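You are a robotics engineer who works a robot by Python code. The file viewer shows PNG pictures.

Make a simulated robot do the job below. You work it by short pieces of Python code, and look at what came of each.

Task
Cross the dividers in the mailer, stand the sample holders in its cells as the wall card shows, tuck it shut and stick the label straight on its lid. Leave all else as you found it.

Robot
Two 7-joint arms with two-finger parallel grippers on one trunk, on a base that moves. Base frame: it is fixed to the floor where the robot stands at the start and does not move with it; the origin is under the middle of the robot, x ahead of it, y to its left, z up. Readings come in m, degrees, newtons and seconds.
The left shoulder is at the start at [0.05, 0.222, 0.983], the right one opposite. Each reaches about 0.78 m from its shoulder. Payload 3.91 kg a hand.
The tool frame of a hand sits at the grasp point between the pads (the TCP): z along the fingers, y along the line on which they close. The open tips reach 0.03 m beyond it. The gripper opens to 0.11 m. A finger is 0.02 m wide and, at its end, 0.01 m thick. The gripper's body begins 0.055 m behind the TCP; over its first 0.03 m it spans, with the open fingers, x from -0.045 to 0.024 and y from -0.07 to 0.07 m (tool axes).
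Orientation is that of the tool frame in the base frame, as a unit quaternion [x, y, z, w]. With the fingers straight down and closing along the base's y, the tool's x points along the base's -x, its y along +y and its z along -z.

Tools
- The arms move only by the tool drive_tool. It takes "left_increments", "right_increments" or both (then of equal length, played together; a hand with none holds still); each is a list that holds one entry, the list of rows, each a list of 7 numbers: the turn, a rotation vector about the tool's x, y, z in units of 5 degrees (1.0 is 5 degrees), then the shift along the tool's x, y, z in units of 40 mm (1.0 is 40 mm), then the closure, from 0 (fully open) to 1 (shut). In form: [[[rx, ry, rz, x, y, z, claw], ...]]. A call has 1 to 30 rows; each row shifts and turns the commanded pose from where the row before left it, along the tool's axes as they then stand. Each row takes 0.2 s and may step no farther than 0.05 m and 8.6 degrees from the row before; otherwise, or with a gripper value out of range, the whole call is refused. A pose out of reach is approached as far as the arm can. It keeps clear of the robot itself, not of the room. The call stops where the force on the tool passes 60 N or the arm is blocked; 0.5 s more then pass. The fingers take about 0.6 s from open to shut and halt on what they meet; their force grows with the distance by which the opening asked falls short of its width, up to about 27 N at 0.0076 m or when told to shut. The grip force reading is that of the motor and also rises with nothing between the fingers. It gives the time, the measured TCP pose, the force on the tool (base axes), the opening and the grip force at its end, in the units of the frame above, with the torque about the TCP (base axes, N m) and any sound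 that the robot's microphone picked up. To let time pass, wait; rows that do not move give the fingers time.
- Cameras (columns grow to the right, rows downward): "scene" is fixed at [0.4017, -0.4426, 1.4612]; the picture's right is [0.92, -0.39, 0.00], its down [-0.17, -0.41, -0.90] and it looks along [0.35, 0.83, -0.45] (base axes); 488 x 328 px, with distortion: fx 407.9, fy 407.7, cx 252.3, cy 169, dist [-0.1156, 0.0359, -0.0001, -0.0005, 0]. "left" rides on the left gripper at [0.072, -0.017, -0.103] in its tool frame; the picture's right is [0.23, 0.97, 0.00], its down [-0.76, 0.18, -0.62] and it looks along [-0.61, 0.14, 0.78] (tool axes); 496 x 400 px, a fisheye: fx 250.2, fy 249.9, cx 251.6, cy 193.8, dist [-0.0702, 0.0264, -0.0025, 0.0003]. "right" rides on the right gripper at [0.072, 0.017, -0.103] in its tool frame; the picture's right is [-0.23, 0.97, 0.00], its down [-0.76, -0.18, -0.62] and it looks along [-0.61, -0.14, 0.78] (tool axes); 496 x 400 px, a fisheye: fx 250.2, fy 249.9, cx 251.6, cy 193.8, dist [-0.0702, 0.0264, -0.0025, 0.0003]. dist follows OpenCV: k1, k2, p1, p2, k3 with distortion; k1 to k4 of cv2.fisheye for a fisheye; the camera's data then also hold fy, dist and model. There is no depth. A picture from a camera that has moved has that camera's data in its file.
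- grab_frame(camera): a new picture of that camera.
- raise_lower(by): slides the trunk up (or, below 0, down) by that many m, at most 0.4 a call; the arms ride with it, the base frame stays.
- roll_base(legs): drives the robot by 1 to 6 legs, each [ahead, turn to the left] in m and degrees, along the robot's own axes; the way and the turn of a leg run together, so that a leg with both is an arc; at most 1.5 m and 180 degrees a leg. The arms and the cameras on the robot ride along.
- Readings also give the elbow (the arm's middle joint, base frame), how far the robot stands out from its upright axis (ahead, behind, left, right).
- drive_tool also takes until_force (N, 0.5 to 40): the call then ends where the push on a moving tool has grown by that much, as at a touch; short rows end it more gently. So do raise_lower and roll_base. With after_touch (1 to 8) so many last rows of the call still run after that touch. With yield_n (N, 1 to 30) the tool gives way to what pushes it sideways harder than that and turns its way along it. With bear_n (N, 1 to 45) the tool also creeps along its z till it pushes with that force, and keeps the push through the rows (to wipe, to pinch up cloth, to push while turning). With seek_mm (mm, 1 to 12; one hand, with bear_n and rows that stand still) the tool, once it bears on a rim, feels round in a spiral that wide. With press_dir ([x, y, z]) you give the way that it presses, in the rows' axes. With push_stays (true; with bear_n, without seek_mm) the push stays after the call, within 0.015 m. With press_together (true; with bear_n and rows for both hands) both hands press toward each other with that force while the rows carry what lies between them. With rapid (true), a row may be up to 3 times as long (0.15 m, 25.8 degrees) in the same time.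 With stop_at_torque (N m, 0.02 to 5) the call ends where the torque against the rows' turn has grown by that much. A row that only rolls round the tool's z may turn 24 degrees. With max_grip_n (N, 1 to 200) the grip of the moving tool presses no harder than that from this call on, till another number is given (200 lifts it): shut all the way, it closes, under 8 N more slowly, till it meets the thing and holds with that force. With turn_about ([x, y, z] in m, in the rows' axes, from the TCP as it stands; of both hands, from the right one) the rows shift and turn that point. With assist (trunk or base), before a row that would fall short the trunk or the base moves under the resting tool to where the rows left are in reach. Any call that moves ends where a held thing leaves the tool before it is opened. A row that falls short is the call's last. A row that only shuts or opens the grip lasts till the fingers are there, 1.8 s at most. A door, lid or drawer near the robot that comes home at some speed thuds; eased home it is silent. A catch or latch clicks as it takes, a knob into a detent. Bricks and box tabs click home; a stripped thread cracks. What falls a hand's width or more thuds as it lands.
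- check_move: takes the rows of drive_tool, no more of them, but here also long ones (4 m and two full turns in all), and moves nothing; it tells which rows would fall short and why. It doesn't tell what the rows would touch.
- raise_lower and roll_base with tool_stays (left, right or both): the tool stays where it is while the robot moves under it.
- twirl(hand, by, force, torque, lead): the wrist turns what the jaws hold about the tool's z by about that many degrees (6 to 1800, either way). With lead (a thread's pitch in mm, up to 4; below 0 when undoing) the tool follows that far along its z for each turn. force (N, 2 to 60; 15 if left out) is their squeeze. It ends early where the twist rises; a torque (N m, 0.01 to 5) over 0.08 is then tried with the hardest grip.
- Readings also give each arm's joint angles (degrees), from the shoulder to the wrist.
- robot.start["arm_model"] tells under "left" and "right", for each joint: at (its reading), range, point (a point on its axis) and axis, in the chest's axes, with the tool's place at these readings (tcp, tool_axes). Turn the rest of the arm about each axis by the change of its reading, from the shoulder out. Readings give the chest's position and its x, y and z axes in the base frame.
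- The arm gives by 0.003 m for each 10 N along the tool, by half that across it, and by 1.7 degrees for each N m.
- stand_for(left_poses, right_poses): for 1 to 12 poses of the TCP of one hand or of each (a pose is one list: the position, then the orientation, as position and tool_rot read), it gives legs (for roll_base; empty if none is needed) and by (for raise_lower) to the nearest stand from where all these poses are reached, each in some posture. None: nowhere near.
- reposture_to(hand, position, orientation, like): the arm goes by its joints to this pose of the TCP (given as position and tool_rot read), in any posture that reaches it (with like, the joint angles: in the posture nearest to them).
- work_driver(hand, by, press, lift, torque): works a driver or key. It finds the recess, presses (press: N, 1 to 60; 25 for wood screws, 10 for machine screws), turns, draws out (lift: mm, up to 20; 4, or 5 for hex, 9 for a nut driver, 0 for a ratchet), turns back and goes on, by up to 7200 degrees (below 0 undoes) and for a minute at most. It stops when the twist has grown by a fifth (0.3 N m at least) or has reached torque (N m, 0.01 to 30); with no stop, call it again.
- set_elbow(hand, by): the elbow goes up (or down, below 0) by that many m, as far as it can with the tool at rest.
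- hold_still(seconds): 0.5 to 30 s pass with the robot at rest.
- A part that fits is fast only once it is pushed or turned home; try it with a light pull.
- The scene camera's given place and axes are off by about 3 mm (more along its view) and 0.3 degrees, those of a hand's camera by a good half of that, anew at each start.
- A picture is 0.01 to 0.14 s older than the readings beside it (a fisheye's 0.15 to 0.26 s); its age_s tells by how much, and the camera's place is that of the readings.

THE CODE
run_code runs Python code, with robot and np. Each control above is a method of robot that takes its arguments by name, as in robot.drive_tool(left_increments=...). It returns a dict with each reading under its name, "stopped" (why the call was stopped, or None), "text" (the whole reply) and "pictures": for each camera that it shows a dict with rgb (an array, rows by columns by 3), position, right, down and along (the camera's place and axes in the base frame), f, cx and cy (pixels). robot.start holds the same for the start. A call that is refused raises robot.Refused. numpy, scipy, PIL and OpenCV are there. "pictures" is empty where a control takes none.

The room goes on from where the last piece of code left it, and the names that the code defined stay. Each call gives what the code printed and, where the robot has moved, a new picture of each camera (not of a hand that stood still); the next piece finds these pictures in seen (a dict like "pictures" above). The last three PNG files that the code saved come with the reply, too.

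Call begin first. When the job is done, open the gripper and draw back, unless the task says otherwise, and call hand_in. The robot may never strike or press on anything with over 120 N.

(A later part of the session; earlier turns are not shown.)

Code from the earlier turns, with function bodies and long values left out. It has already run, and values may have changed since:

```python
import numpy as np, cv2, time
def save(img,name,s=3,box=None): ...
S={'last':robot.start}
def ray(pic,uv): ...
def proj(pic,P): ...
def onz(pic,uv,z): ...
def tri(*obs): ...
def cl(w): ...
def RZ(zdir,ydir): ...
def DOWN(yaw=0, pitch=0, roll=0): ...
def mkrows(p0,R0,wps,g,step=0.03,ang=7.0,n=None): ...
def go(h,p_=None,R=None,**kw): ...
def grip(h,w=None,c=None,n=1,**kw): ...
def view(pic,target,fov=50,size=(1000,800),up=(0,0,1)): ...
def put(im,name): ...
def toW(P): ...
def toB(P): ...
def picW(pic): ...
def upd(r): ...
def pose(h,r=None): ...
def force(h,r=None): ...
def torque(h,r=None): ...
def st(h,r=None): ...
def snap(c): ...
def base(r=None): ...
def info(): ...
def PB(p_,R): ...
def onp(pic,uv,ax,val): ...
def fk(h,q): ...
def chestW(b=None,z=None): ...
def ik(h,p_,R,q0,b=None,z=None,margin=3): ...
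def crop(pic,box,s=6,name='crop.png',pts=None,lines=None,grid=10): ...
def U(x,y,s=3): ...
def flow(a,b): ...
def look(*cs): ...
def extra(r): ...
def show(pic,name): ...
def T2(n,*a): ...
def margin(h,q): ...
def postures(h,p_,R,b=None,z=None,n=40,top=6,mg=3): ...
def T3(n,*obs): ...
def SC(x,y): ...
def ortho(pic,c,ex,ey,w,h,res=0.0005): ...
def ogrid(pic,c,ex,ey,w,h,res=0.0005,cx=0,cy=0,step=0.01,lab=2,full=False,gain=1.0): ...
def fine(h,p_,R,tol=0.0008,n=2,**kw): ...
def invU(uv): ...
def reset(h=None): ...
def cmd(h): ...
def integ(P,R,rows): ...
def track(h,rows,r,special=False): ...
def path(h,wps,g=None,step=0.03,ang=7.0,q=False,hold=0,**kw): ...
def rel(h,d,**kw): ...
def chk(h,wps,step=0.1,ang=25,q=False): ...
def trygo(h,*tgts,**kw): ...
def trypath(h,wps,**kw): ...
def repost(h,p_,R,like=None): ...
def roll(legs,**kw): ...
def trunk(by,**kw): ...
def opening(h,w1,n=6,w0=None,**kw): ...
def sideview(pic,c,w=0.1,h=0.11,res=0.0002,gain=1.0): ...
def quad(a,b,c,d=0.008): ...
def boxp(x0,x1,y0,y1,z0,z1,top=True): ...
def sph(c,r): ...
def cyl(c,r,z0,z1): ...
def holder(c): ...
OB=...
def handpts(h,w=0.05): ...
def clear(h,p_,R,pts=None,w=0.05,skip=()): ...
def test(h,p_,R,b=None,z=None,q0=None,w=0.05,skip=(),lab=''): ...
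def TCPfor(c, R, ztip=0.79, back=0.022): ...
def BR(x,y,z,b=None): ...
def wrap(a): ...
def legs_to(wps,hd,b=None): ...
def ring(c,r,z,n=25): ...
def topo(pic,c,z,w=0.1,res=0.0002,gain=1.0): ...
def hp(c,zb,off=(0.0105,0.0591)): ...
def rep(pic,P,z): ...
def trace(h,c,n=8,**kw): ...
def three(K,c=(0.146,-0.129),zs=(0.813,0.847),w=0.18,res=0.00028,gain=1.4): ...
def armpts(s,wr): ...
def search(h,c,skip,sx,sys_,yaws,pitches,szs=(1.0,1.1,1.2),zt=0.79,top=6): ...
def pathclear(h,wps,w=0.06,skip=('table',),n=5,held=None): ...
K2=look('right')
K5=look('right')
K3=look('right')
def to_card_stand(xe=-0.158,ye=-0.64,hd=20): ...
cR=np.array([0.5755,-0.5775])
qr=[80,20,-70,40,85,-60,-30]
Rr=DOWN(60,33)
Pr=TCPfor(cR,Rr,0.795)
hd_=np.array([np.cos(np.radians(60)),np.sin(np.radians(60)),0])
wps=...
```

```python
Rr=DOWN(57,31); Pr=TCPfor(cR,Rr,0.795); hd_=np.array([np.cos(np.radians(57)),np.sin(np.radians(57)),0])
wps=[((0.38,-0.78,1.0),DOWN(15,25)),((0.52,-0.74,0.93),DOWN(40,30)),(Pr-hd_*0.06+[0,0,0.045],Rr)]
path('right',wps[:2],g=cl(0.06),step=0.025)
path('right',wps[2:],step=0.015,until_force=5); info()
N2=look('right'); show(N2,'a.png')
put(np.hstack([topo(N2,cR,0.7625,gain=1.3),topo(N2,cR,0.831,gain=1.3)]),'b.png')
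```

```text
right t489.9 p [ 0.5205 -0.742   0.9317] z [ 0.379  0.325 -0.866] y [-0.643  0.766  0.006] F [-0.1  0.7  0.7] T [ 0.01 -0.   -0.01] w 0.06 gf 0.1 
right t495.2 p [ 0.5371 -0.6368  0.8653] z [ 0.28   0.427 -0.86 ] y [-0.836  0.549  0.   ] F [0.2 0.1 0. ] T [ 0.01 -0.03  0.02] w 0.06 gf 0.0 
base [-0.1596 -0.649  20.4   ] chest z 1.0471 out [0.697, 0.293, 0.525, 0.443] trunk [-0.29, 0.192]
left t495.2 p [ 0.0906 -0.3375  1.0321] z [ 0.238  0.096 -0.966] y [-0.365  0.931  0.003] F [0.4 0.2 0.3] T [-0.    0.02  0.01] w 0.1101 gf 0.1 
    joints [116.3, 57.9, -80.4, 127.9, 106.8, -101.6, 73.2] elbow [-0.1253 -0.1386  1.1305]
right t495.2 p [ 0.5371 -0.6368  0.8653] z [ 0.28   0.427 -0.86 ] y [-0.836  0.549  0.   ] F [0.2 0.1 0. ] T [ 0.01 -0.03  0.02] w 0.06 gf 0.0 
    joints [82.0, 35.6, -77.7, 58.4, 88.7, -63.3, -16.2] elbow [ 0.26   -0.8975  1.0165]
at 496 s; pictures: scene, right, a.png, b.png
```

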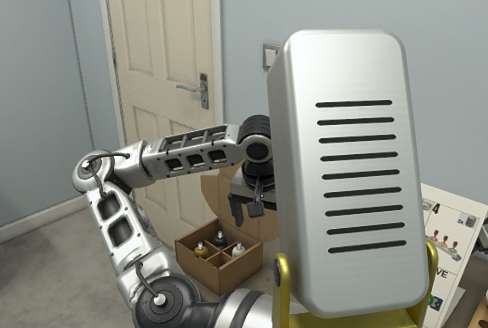

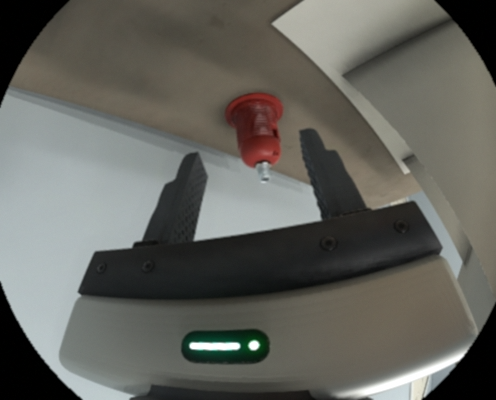

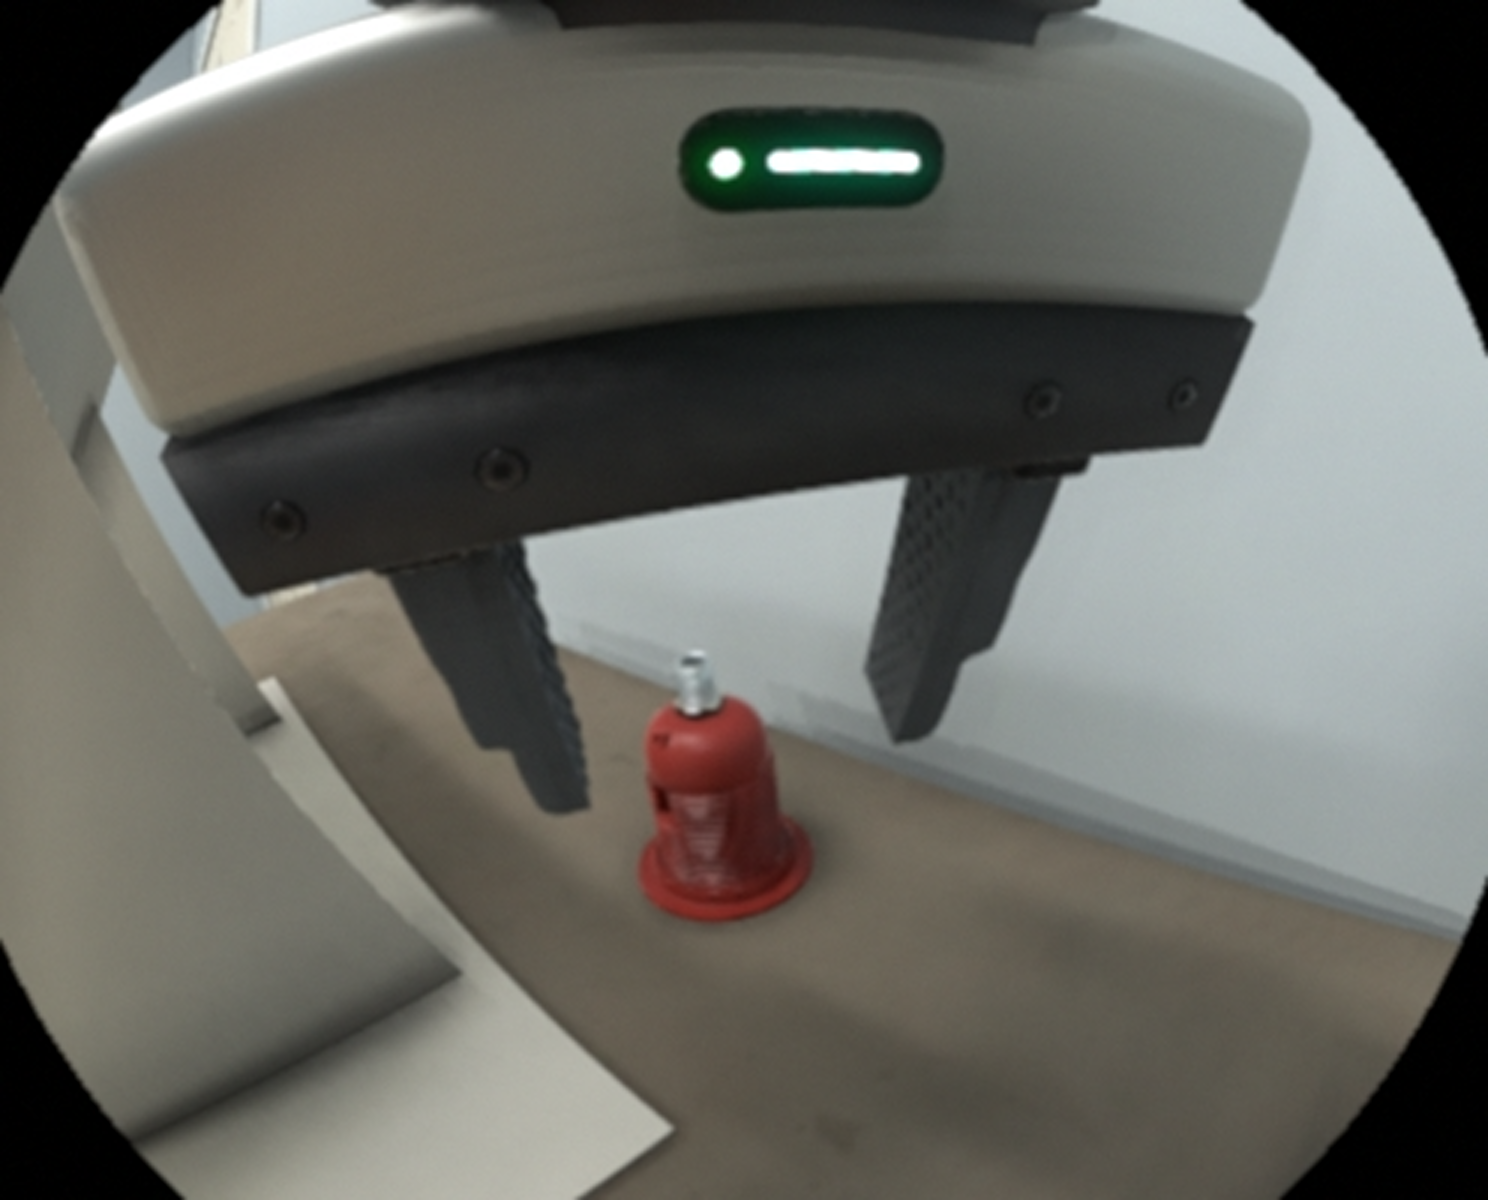

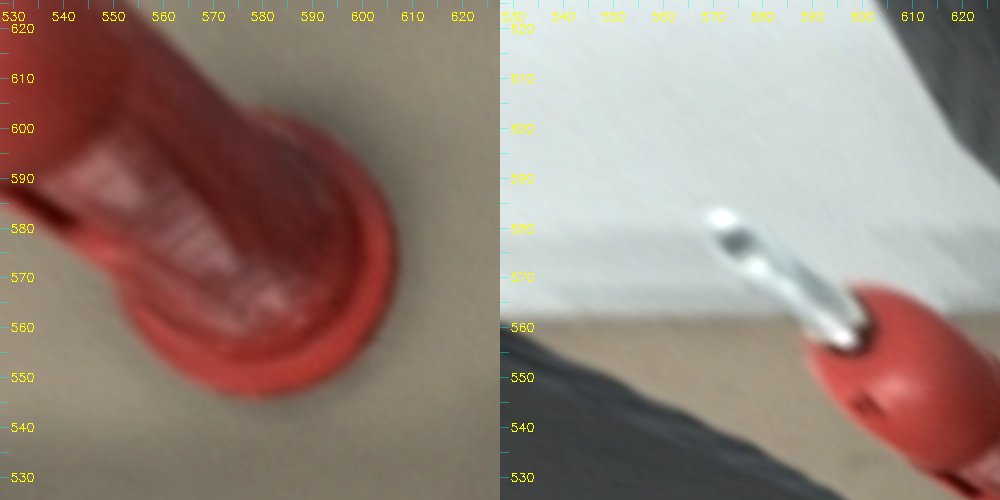

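```python
cR=np.array([0.575,-0.578]); Pr=TCPfor(cR,Rr,0.795)
r=path('right',[(Pr-hd_*0.02+[0,0,0.025],Rr),(Pr,Rr)],step=0.008,until_force=3,hold=2); info()
N3=look('right'); show(N3,'a.png')
if not r['stopped']:
    grip('right',c=1.0,max_grip_n=15); upd(robot.hold_still(seconds=0.5)); st('right')
    PG,RG=pose('right'); d=np.r_[cR,0.76]-PG; offR=(float(d@hd_),-float(d[2])); print(offR)
    path('right',[(Pr-hd_*0.008+[0,0,0.02],Rr),(Pr-hd_*0.06+[0,0,0.045],Rr)],step=0.01,until_force=4)
    N4=look('right'); show(N4,'b.png')
```

```text
right t499.2 p [ 0.5691 -0.5886  0.8214] z [ 0.279  0.436 -0.856] y [-0.841  0.541  0.002] F [ 0.4 -0.6  0.5] T [-0.   -0.01 -0.01] w 0.06 gf 0.1 
base [-0.1596 -0.649  20.4   ] chest z 1.0471 out [0.744, 0.293, 0.525, 0.352] trunk [-0.29, 0.192]
left t499.2 p [ 0.0905 -0.3375  1.0321] z [ 0.238  0.096 -0.966] y [-0.365  0.931  0.003] F [-0.6 -0.5  0.6] T [-0.04 -0.01  0.01] w 0.1101 gf 0.0 
    joints [116.3, 57.9, -80.4, 127.9, 106.8, -101.6, 73.2] elbow [-0.1253 -0.1386  1.1305]
right t499.2 p [ 0.5691 -0.5886  0.8214] z [ 0.279  0.436 -0.856] y [-0.841  0.541  0.002] F [ 0.4 -0.6  0.5] T [-0.   -0.01 -0.01] w 0.06 gf 0.1 
    joints [79.9, 17.2, -74.9, 28.8, 90.3, -59.6, -30.8] elbow [ 0.2596 -0.8021  1.0038]
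right t501.2 p [ 0.5693 -0.589   0.8215] z [ 0.281  0.435 -0.855] y [-0.84   0.542 -0.001] F [ 0.2 -0.2 -1.7] T [0.01 0.01 0.  ] w 0.0365 gf 12.9 
right t501.7 p [ 0.5693 -0.589   0.8215] z [ 0.281  0.435 -0.855] y [-0.84   0.542 -0.001] F [ 0.1 -0.4  0.1] T [ 0.04 -0.01  0.  ] w 0.0365 gf 13.4 
(0.012338860409151393, 0.0615)
right t505.4 p [ 0.5366 -0.6381  0.8671] z [ 0.281  0.435 -0.855] y [-0.84   0.542 -0.001] F [ 0.5 -0.8 -0.8] T [0.01 0.02 0.  ] w 0.0365 gf 13.2
at 506 s; pictures: scene, right, a.png, b.png
```

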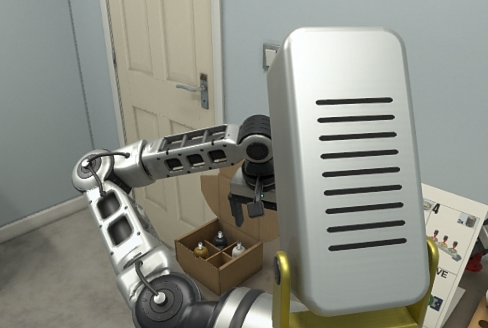

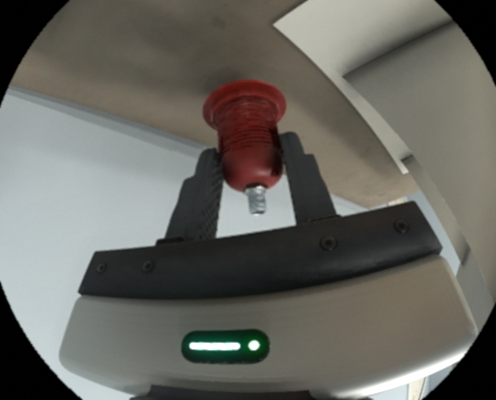

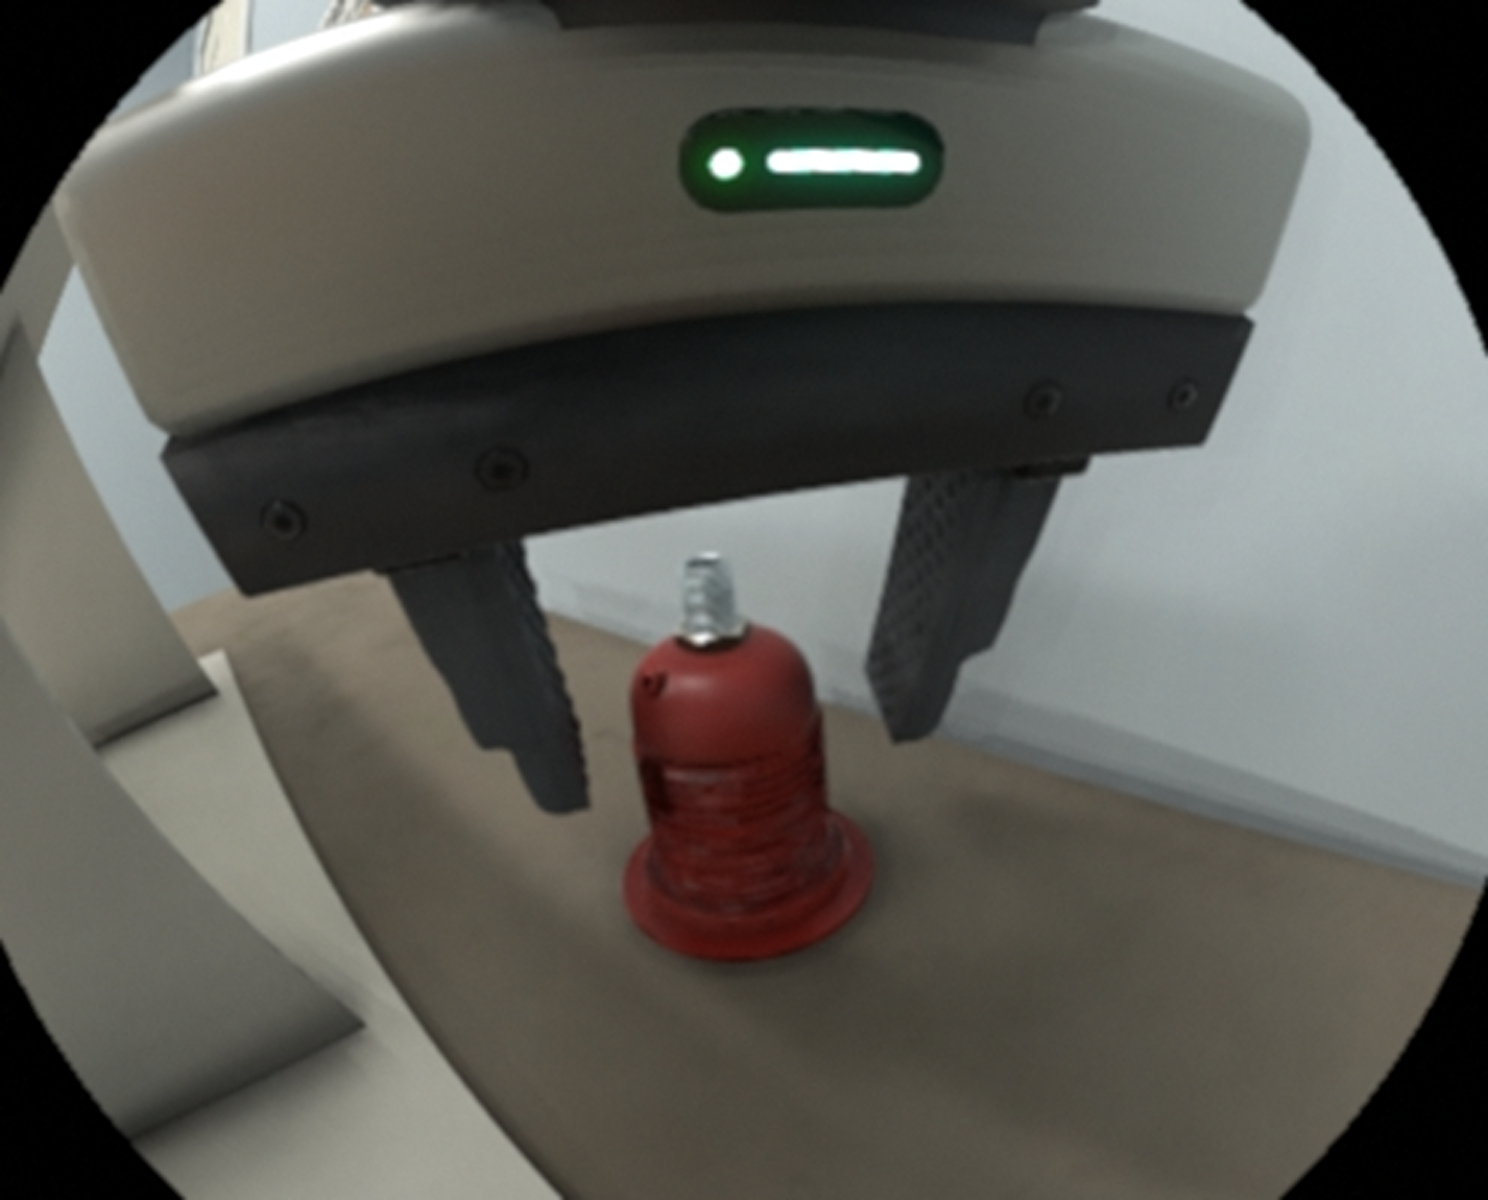

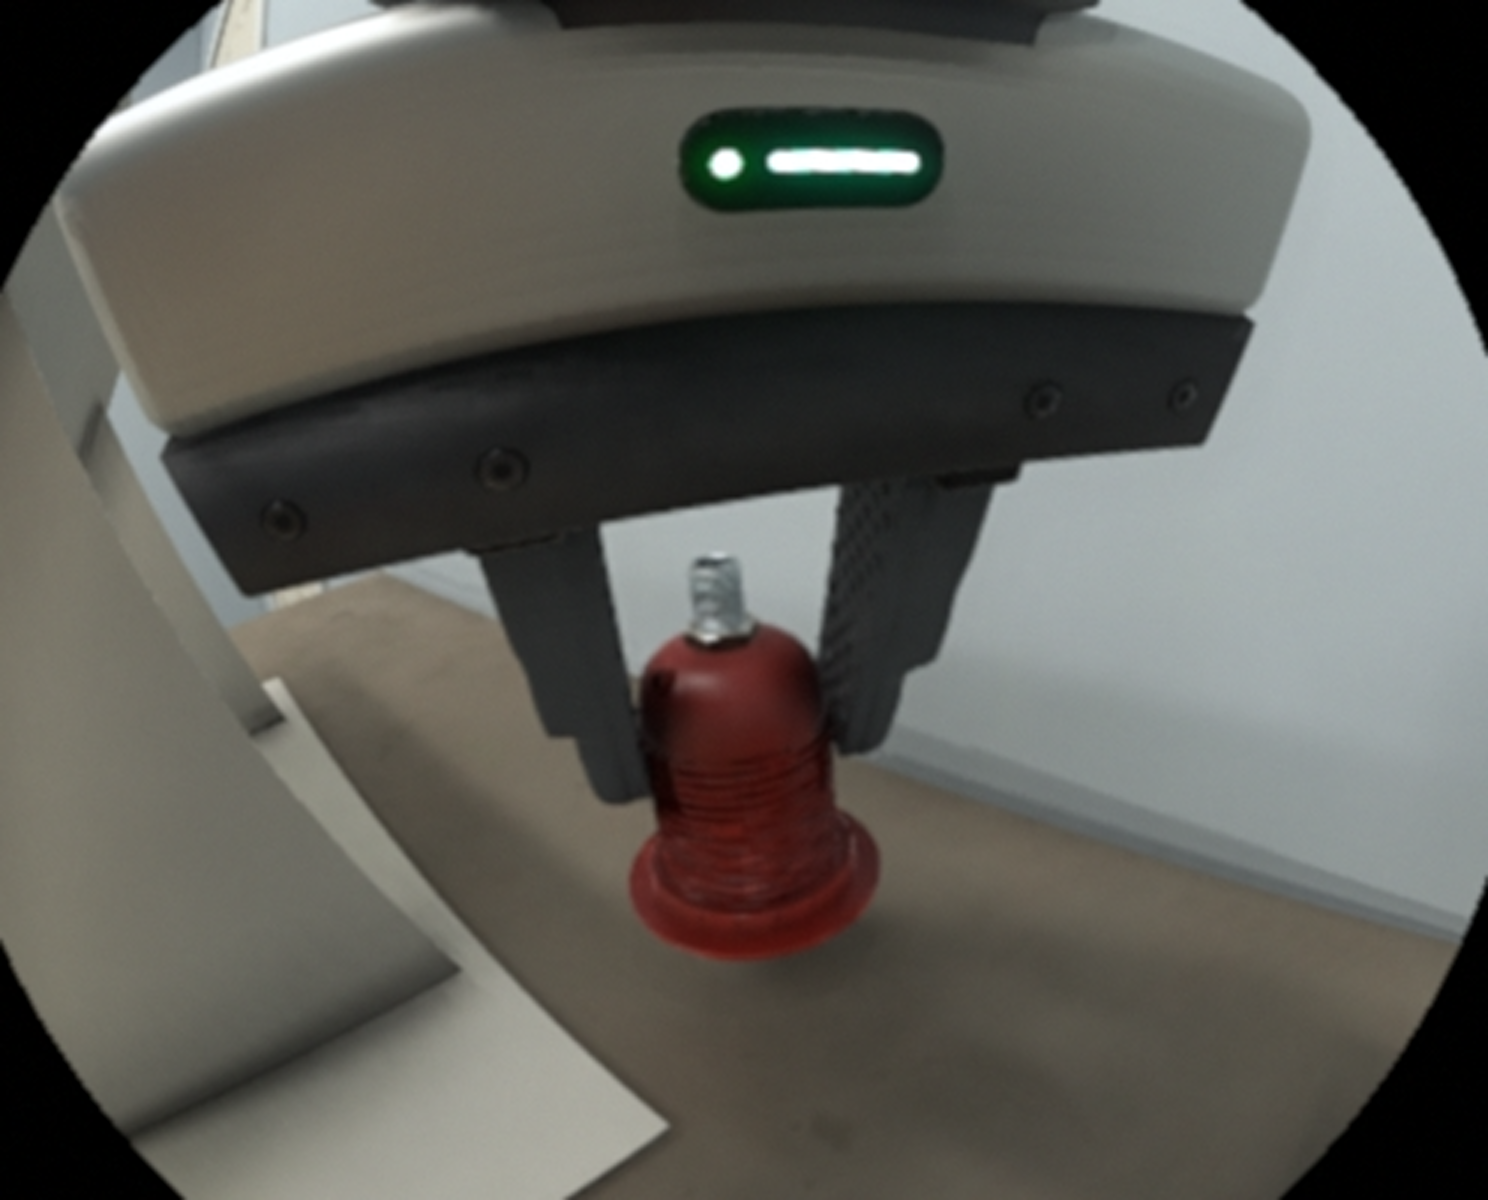

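```python
del OB['red']
R31=DOWN(0,31)
path('right',[((0.53,-0.73,0.94),DOWN(40,31)),((0.38,-0.78,1.01),DOWN(20,31)),(BR(0.35,-0.2,1.05),DOWN(20,31))],step=0.025)
roll([[-0.2,0]]); trunk(1.183-S['last']['chest position'][2])
roll(legs_to([(-0.345,-0.12)],0))
cell=(0.117,-0.166)
test('right',hp(cell,0.763,offR),R31,q0=S['last']['right_joint angles'],w=0.043)
trypath('right',[((0.08,-0.18,1.0),R31),(hp(cell,0.87,offR),R31)])
trypath('left',[((0.08,0.09,1.0),DOWN(-60,15)),((0.16,0.06,0.98),DOWN(-90,18))])
go('right',hp(cell,0.852,offR),R31,hold=1)
K1,K4=look('right','left'); show(K1,'a.png'); P,R=pose('right'); st('right')
put(np.hstack([ogrid(K,(0.13,-0.14,z),(0,-1,0),(1,0,0),0.15,0.15,0.00025,0.14,0.13,step=0.005,lab=4,gain=1.4) for K,z in ((K1,0.813),(K1,P[2]-0.0605))]),'b.png')
```

```text
right t510.1 p [ 0.2378 -0.7149  1.049 ] z [ 0.484  0.18  -0.857] y [-0.348  0.938  0.001] F [ 0.1 -0.3  0. ] T [0.   0.01 0.02] w 0.0365 gf 13.0 
base [-0.3415 -0.715  20.6   ]
chest z 1.1818
base [-0.3359 -0.1207 -0.5   ]
 right [ 0.105 -0.166  0.824] err 0.000 0 q [  69.   22. -105.  103.   33.  -75.   96.] m40 el [-0.03 -0.44  1.08] [(2, 'box'), (34, 'table'), (97, 'lid')]
right t527.0 p [ 0.1057 -0.168   0.9305] z [ 0.516 -0.003 -0.857] y [ 0.004  1.    -0.001] F [-0.2  0.1 -0.8] T [-0.01  0.    0.01] w 0.0365 gf 13.2 
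left t530.2 p [0.1602 0.0593 0.9811] z [-0.    -0.307 -0.952] y [ 1.  0. -0.] F [-0.7 -0.1 -0.6] T [-0.03 -0.04 -0.02] w 0.1101 gf 0.2 
right t530.7 p [ 0.1045 -0.1668  0.9136] z [ 0.513 -0.005 -0.858] y [ 0.007  1.    -0.002] F [-0.9  0.3 -0.1] T [-0.    0.02  0.  ] w 0.0365 gf 13.0 
right t531.2 p [ 0.1042 -0.1665  0.9136] z [ 0.514 -0.    -0.858] y [0.002 1.    0.001] F [ 0.8  0.2 -0.4] T [-0.02  0.01 -0.03] w 0.0365 gf 13.2
at 531 s; pictures: scene, right, left, a.png, b.png
```

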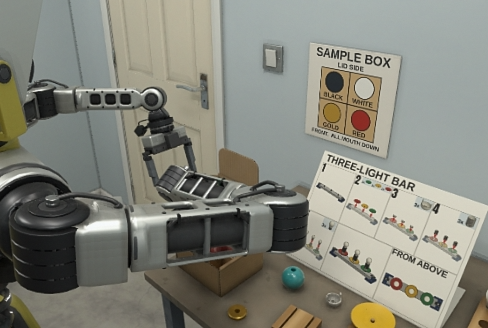

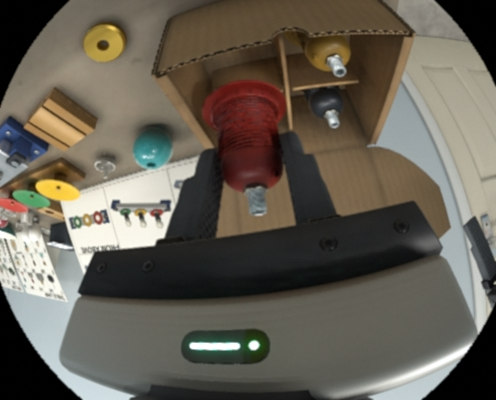

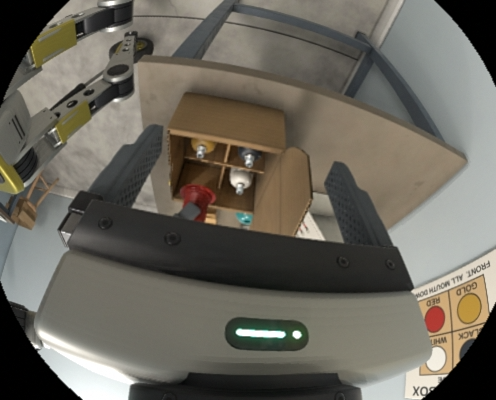

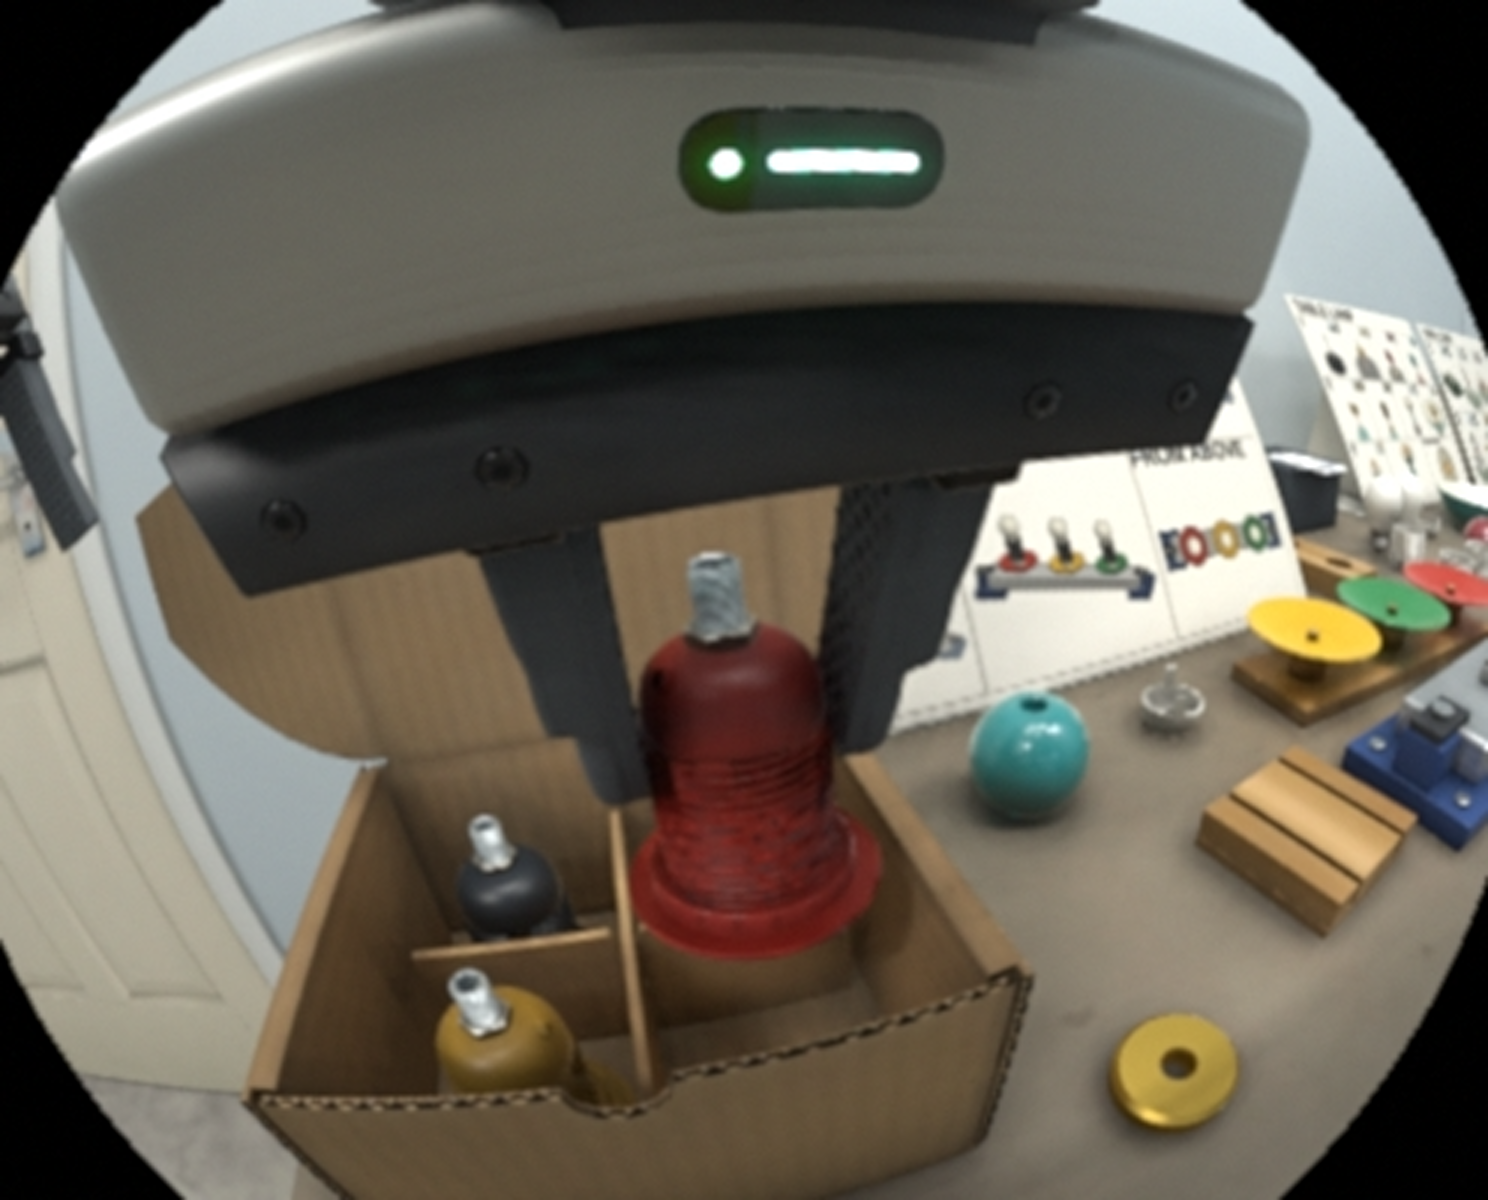

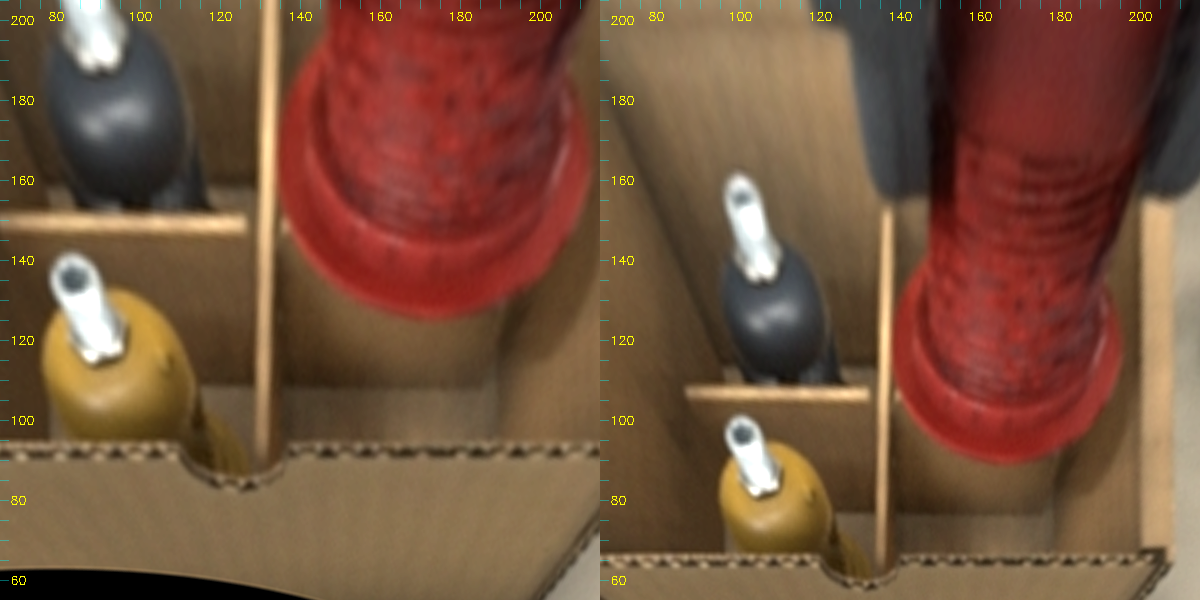

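```python
rel('right',(-0.0015,0.0022,-0.002),q=True)
rel('right',(0,0,-0.033),step=0.008,hold=2)
K1,K4=look('right','left'); P,R=pose('right')
put(np.hstack([ogrid(K,(0.13,-0.14,z),(0,-1,0),(1,0,0),0.15,0.15,0.00025,0.14,0.13,step=0.005,lab=4,gain=1.4) for K,z in ((K1,0.813),(K4,0.815))]),'b.png'); print(K4['position'])
```

```text
right t533.2 p [ 0.105  -0.1637  0.8794] z [ 0.516 -0.001 -0.857] y [0.003 1.    0.001] F [-0.4  0.2 -0.8] T [ 0.02 -0.01 -0.03] w 0.0365 gf 13.0 
[0.1429 0.1616 1.0571]
at 534 s; pictures: scene, right, b.png
```

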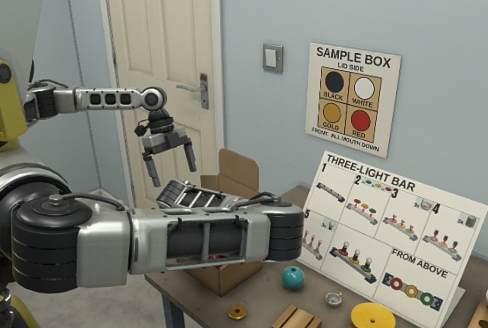

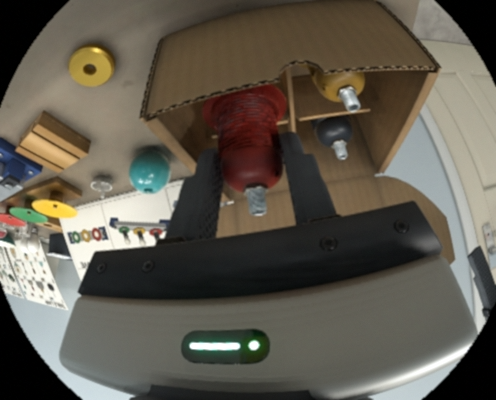

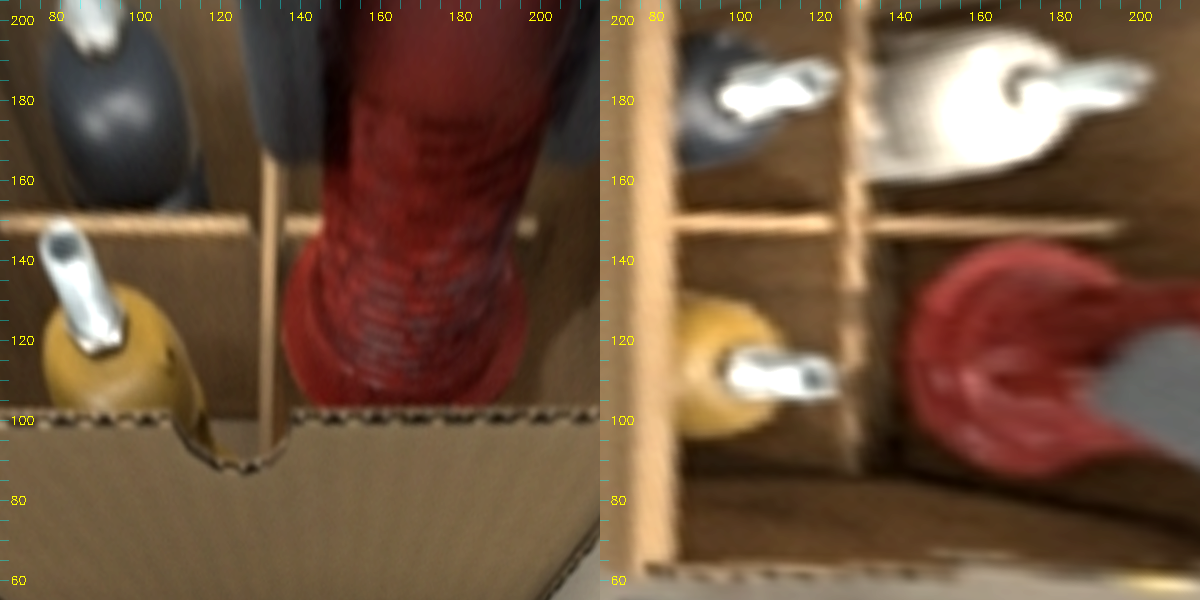

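```python
rel('right',(0,-0.0005,-0.002),step=0.002,q=True)
r=rel('right',(0,0,-0.058),step=0.002,until_force=2.0)
opening('right',0.0425,n=1)
rel('right',(-0.002,0,0.08),step=0.008,hold=1)
go('left',(0.1,0.1,1.0),DOWN(-70,15))
go('right',(0.15,-0.145,0.93),DOWN(0,-4)); grip('right',w=0.11)
K3=look('right'); put(three(K3,zs=(0.813,0.763)),'a.png'); show(K3,'b.png')
```

```text
>> stopped in row 29 (right hand): the force on the tool changed by as much as was asked; the commanded pose now lies on the row's line, as far along as the tool got
right t540.9 p [ 0.105  -0.1655  0.8246] z [ 0.516 -0.001 -0.857] y [0.003 1.    0.001] F [-0.6  1.7  0.2] T [ 0.05 -0.    0.01] w 0.0365 gf 13.0 STOP:stopped in row 29 (right hand): the force on the tool changed by as much as was asked; the commanded pose now lies on the row's line, as far along as the tool got
right t541.8 p [ 0.1051 -0.1657  0.8245] z [ 0.514  0.003 -0.858] y [-0.005  1.     0.001] F [-0.2  0.4 -0.3] T [-0.01 -0.02  0.02] w 0.0422 gf 0.0 
right t544.3 p [ 0.1042 -0.1651  0.9038] z [ 0.514  0.003 -0.858] y [-0.005  1.     0.001] F [-0.1  0.3  0.4] T [-0.05 -0.02  0.  ] w 0.0422 gf 0.1 
left t545.4 p [0.0981 0.1    1.0007] z [ 0.098 -0.24  -0.966] y [0.937 0.349 0.009] F [0.2 0.5 1. ] T [0.02 0.01 0.02] w 0.1101 gf 0.1 
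right t546.9 p [ 0.1492 -0.1424  0.9303] z [-0.073  0.001 -0.997] y [0.    1.    0.001] F [-0.6 -0.5 -0.1] T [ 0.01 -0.   -0.02] w 0.0422 gf 0.0 
right t547.6 p [ 0.1491 -0.1423  0.9303] z [-0.07  -0.002 -0.998] y [-0.002  1.    -0.002] F [-1.6  0.4  0.5] T [ 0.04  0.02 -0.04] w 0.1099 gf 0.1
at 548 s; pictures: scene, right, left, a.png, b.png
```

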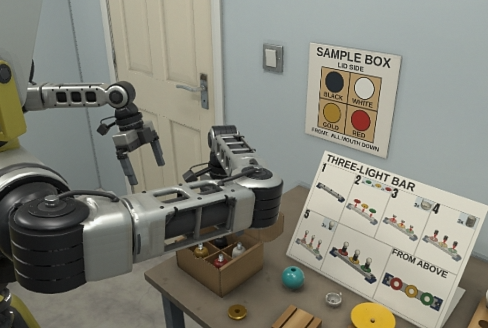

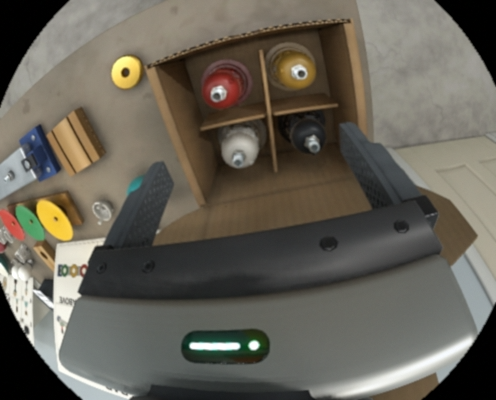

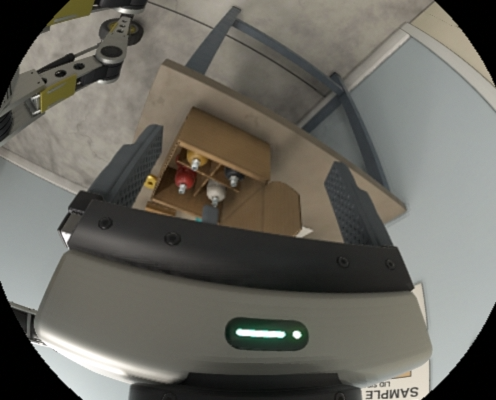

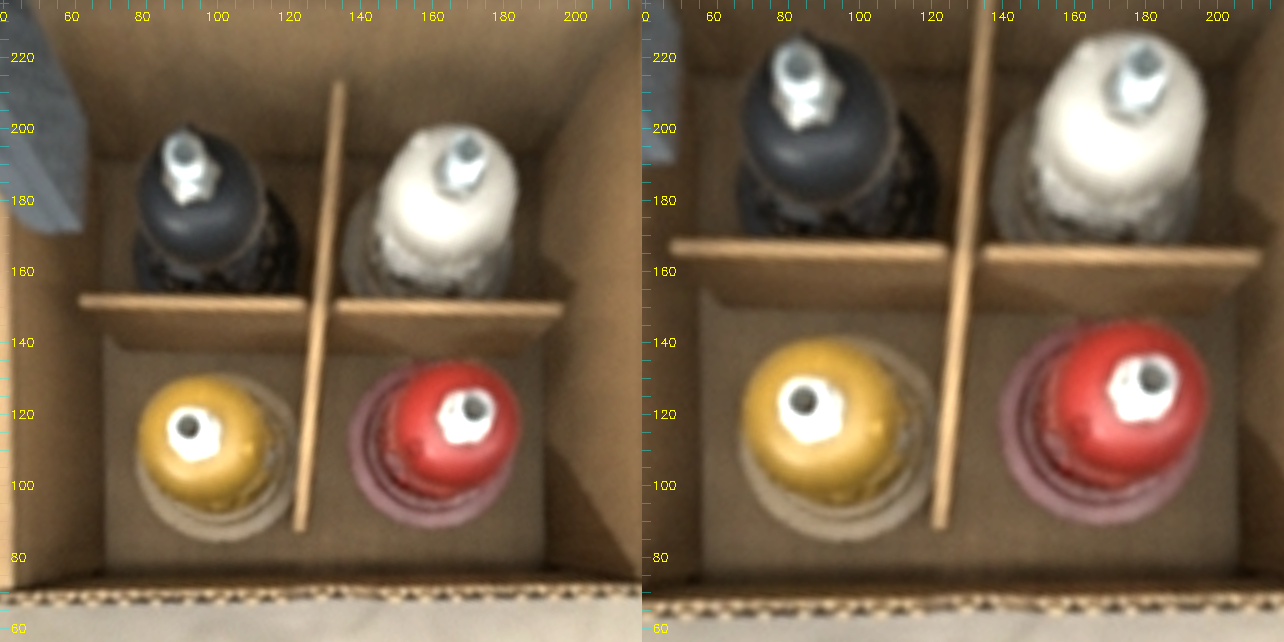

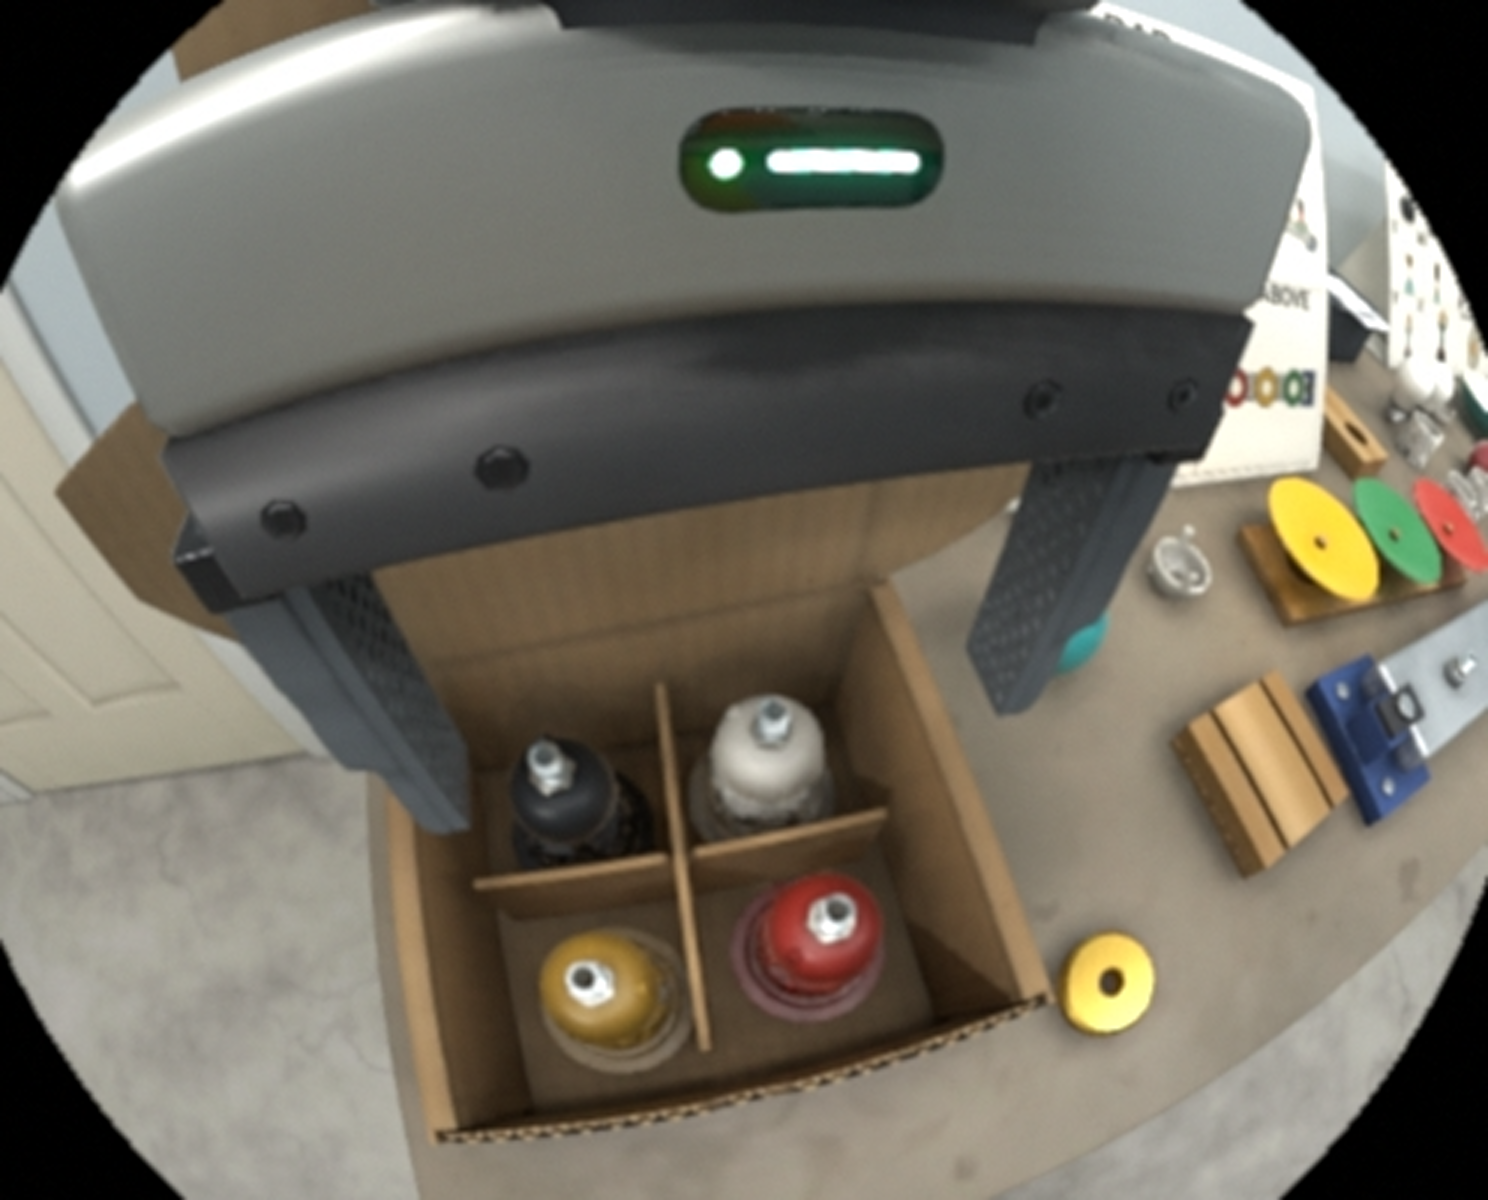

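```python
grip('right',w=0.010)
go('right',(0.094,-0.1245,0.88),DOWN(0,0),hold=1)
go('right',(0.094,-0.1245,0.853),DOWN(0,0),step=0.008,hold=2)
L2=look('right'); put(np.hstack([three(L2,zs=(0.813,)),three(L2,zs=(pose('right')[0][2]-0.03,))]),'a.png')
```

```text
right t552.3 p [ 0.1495 -0.1425  0.9305] z [-0.072 -0.003 -0.997] y [ 0.007  1.    -0.003] F [ 0.  -0.2 -0.1] T [0.01 0.02 0.  ] w 0.0098 gf 0.0 
right t553.3 p [ 0.0932 -0.1221  0.8812] z [ 0.002 -0.002 -1.   ] y [ 0.007  1.    -0.002] F [-0.2  0.5  0. ] T [-0.01 -0.01  0.  ] w 0.0098 gf 0.0 
right t554.6 p [ 0.0928 -0.1244  0.8526] z [-0.    -0.002 -1.   ] y [ 0.007  1.    -0.002] F [ 0.1 -0.7  0.4] T [ 0.02  0.05 -0.02] w 0.0098 gf 0.0
at 555 s; pictures: scene, right, a.png
```

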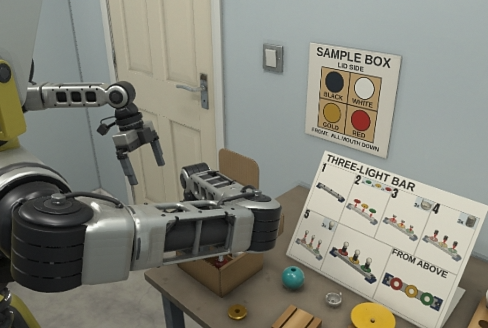

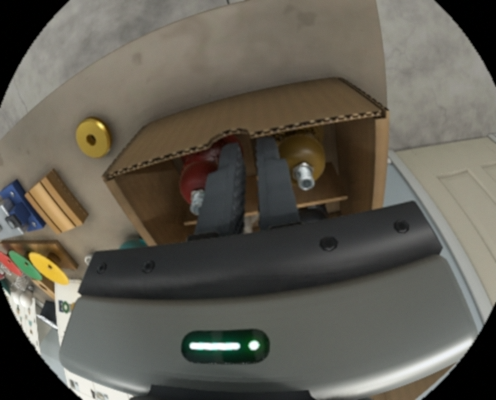

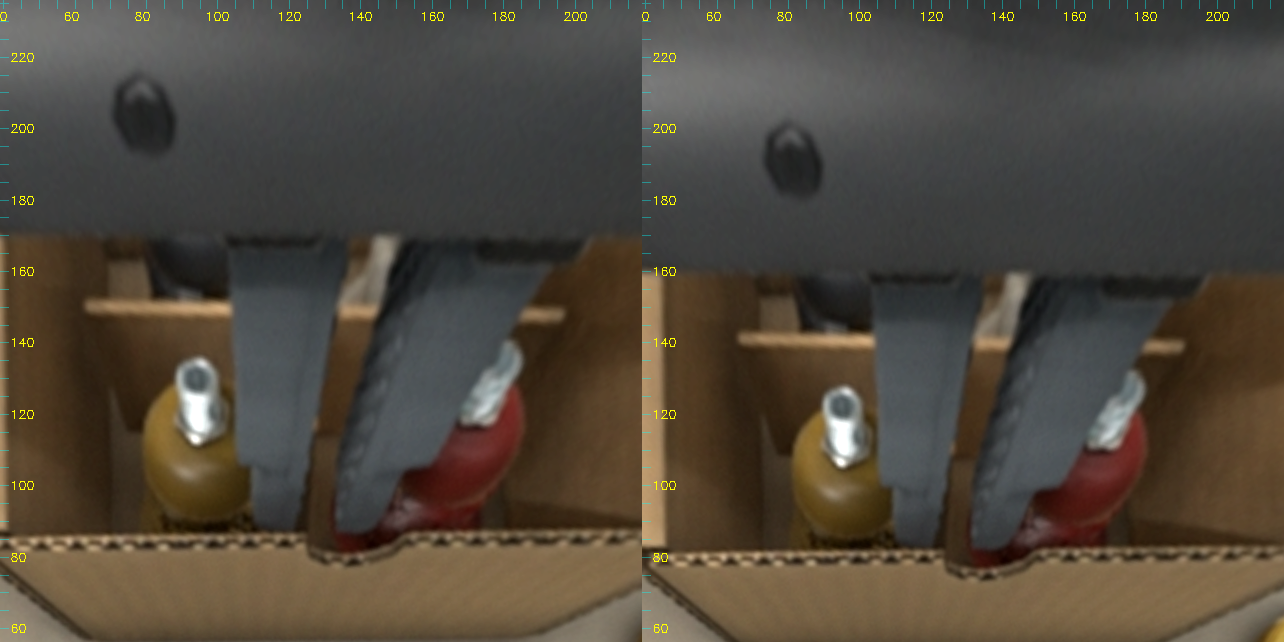

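```python
r=rel('right',(0,0,-0.0165),step=0.002,until_force=2.0)
if not r['stopped']:
    rel('right',(0,-0.0055,0),step=0.0015,hold=1)
    grip('right',c=1.0,max_grip_n=7)
    opening('right',0.009,n=1)
rel('right',(0,0,0.06),step=0.008,hold=1)
go('right',(0.15,-0.145,0.93),DOWN(0,-4)); grip('right',w=0.11)
K3=look('right'); put(three(K3,zs=(0.813,0.847)),'a.png')
```

```text
>> stopped in row 8 (right hand): the force on the tool changed by as much as was asked; the commanded pose now lies on the row's line, as far along as the tool got
right t557.2 p [ 0.0926 -0.1258  0.8434] z [-0.    -0.002 -1.   ] y [ 0.009  1.    -0.002] F [-0.7  0.3  0.3] T [-0.01 -0.04 -0.04] w 0.0098 gf 0.1 STOP:stopped in row 8 (right hand): the force on the tool changed by as much as was asked; the commanded pose now lies on the row's line, as far along as the tool got
right t559.1 p [ 0.0943 -0.1246  0.9028] z [-0.    -0.002 -1.   ] y [ 0.007  1.    -0.002] F [-1.  -0.  -0.3] T [ 0.03 -0.03  0.03] w 0.0098 gf 0.0 
right t560.2 p [ 0.1515 -0.1448  0.9303] z [-0.071  0.    -0.997] y [-0.01   1.     0.001] F [ 0.1 -0.3  0.4] T [ 0.04 -0.02 -0.01] w 0.0098 gf 0.1 
right t561.1 p [ 0.1514 -0.1451  0.9305] z [-0.069  0.002 -0.998] y [-0.006  1.     0.002] F [-0.2 -0.2 -0.5] T [0.03 0.03 0.01] w 0.1101 gf 0.1
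at 562 s; pictures: scene, right, a.png
```

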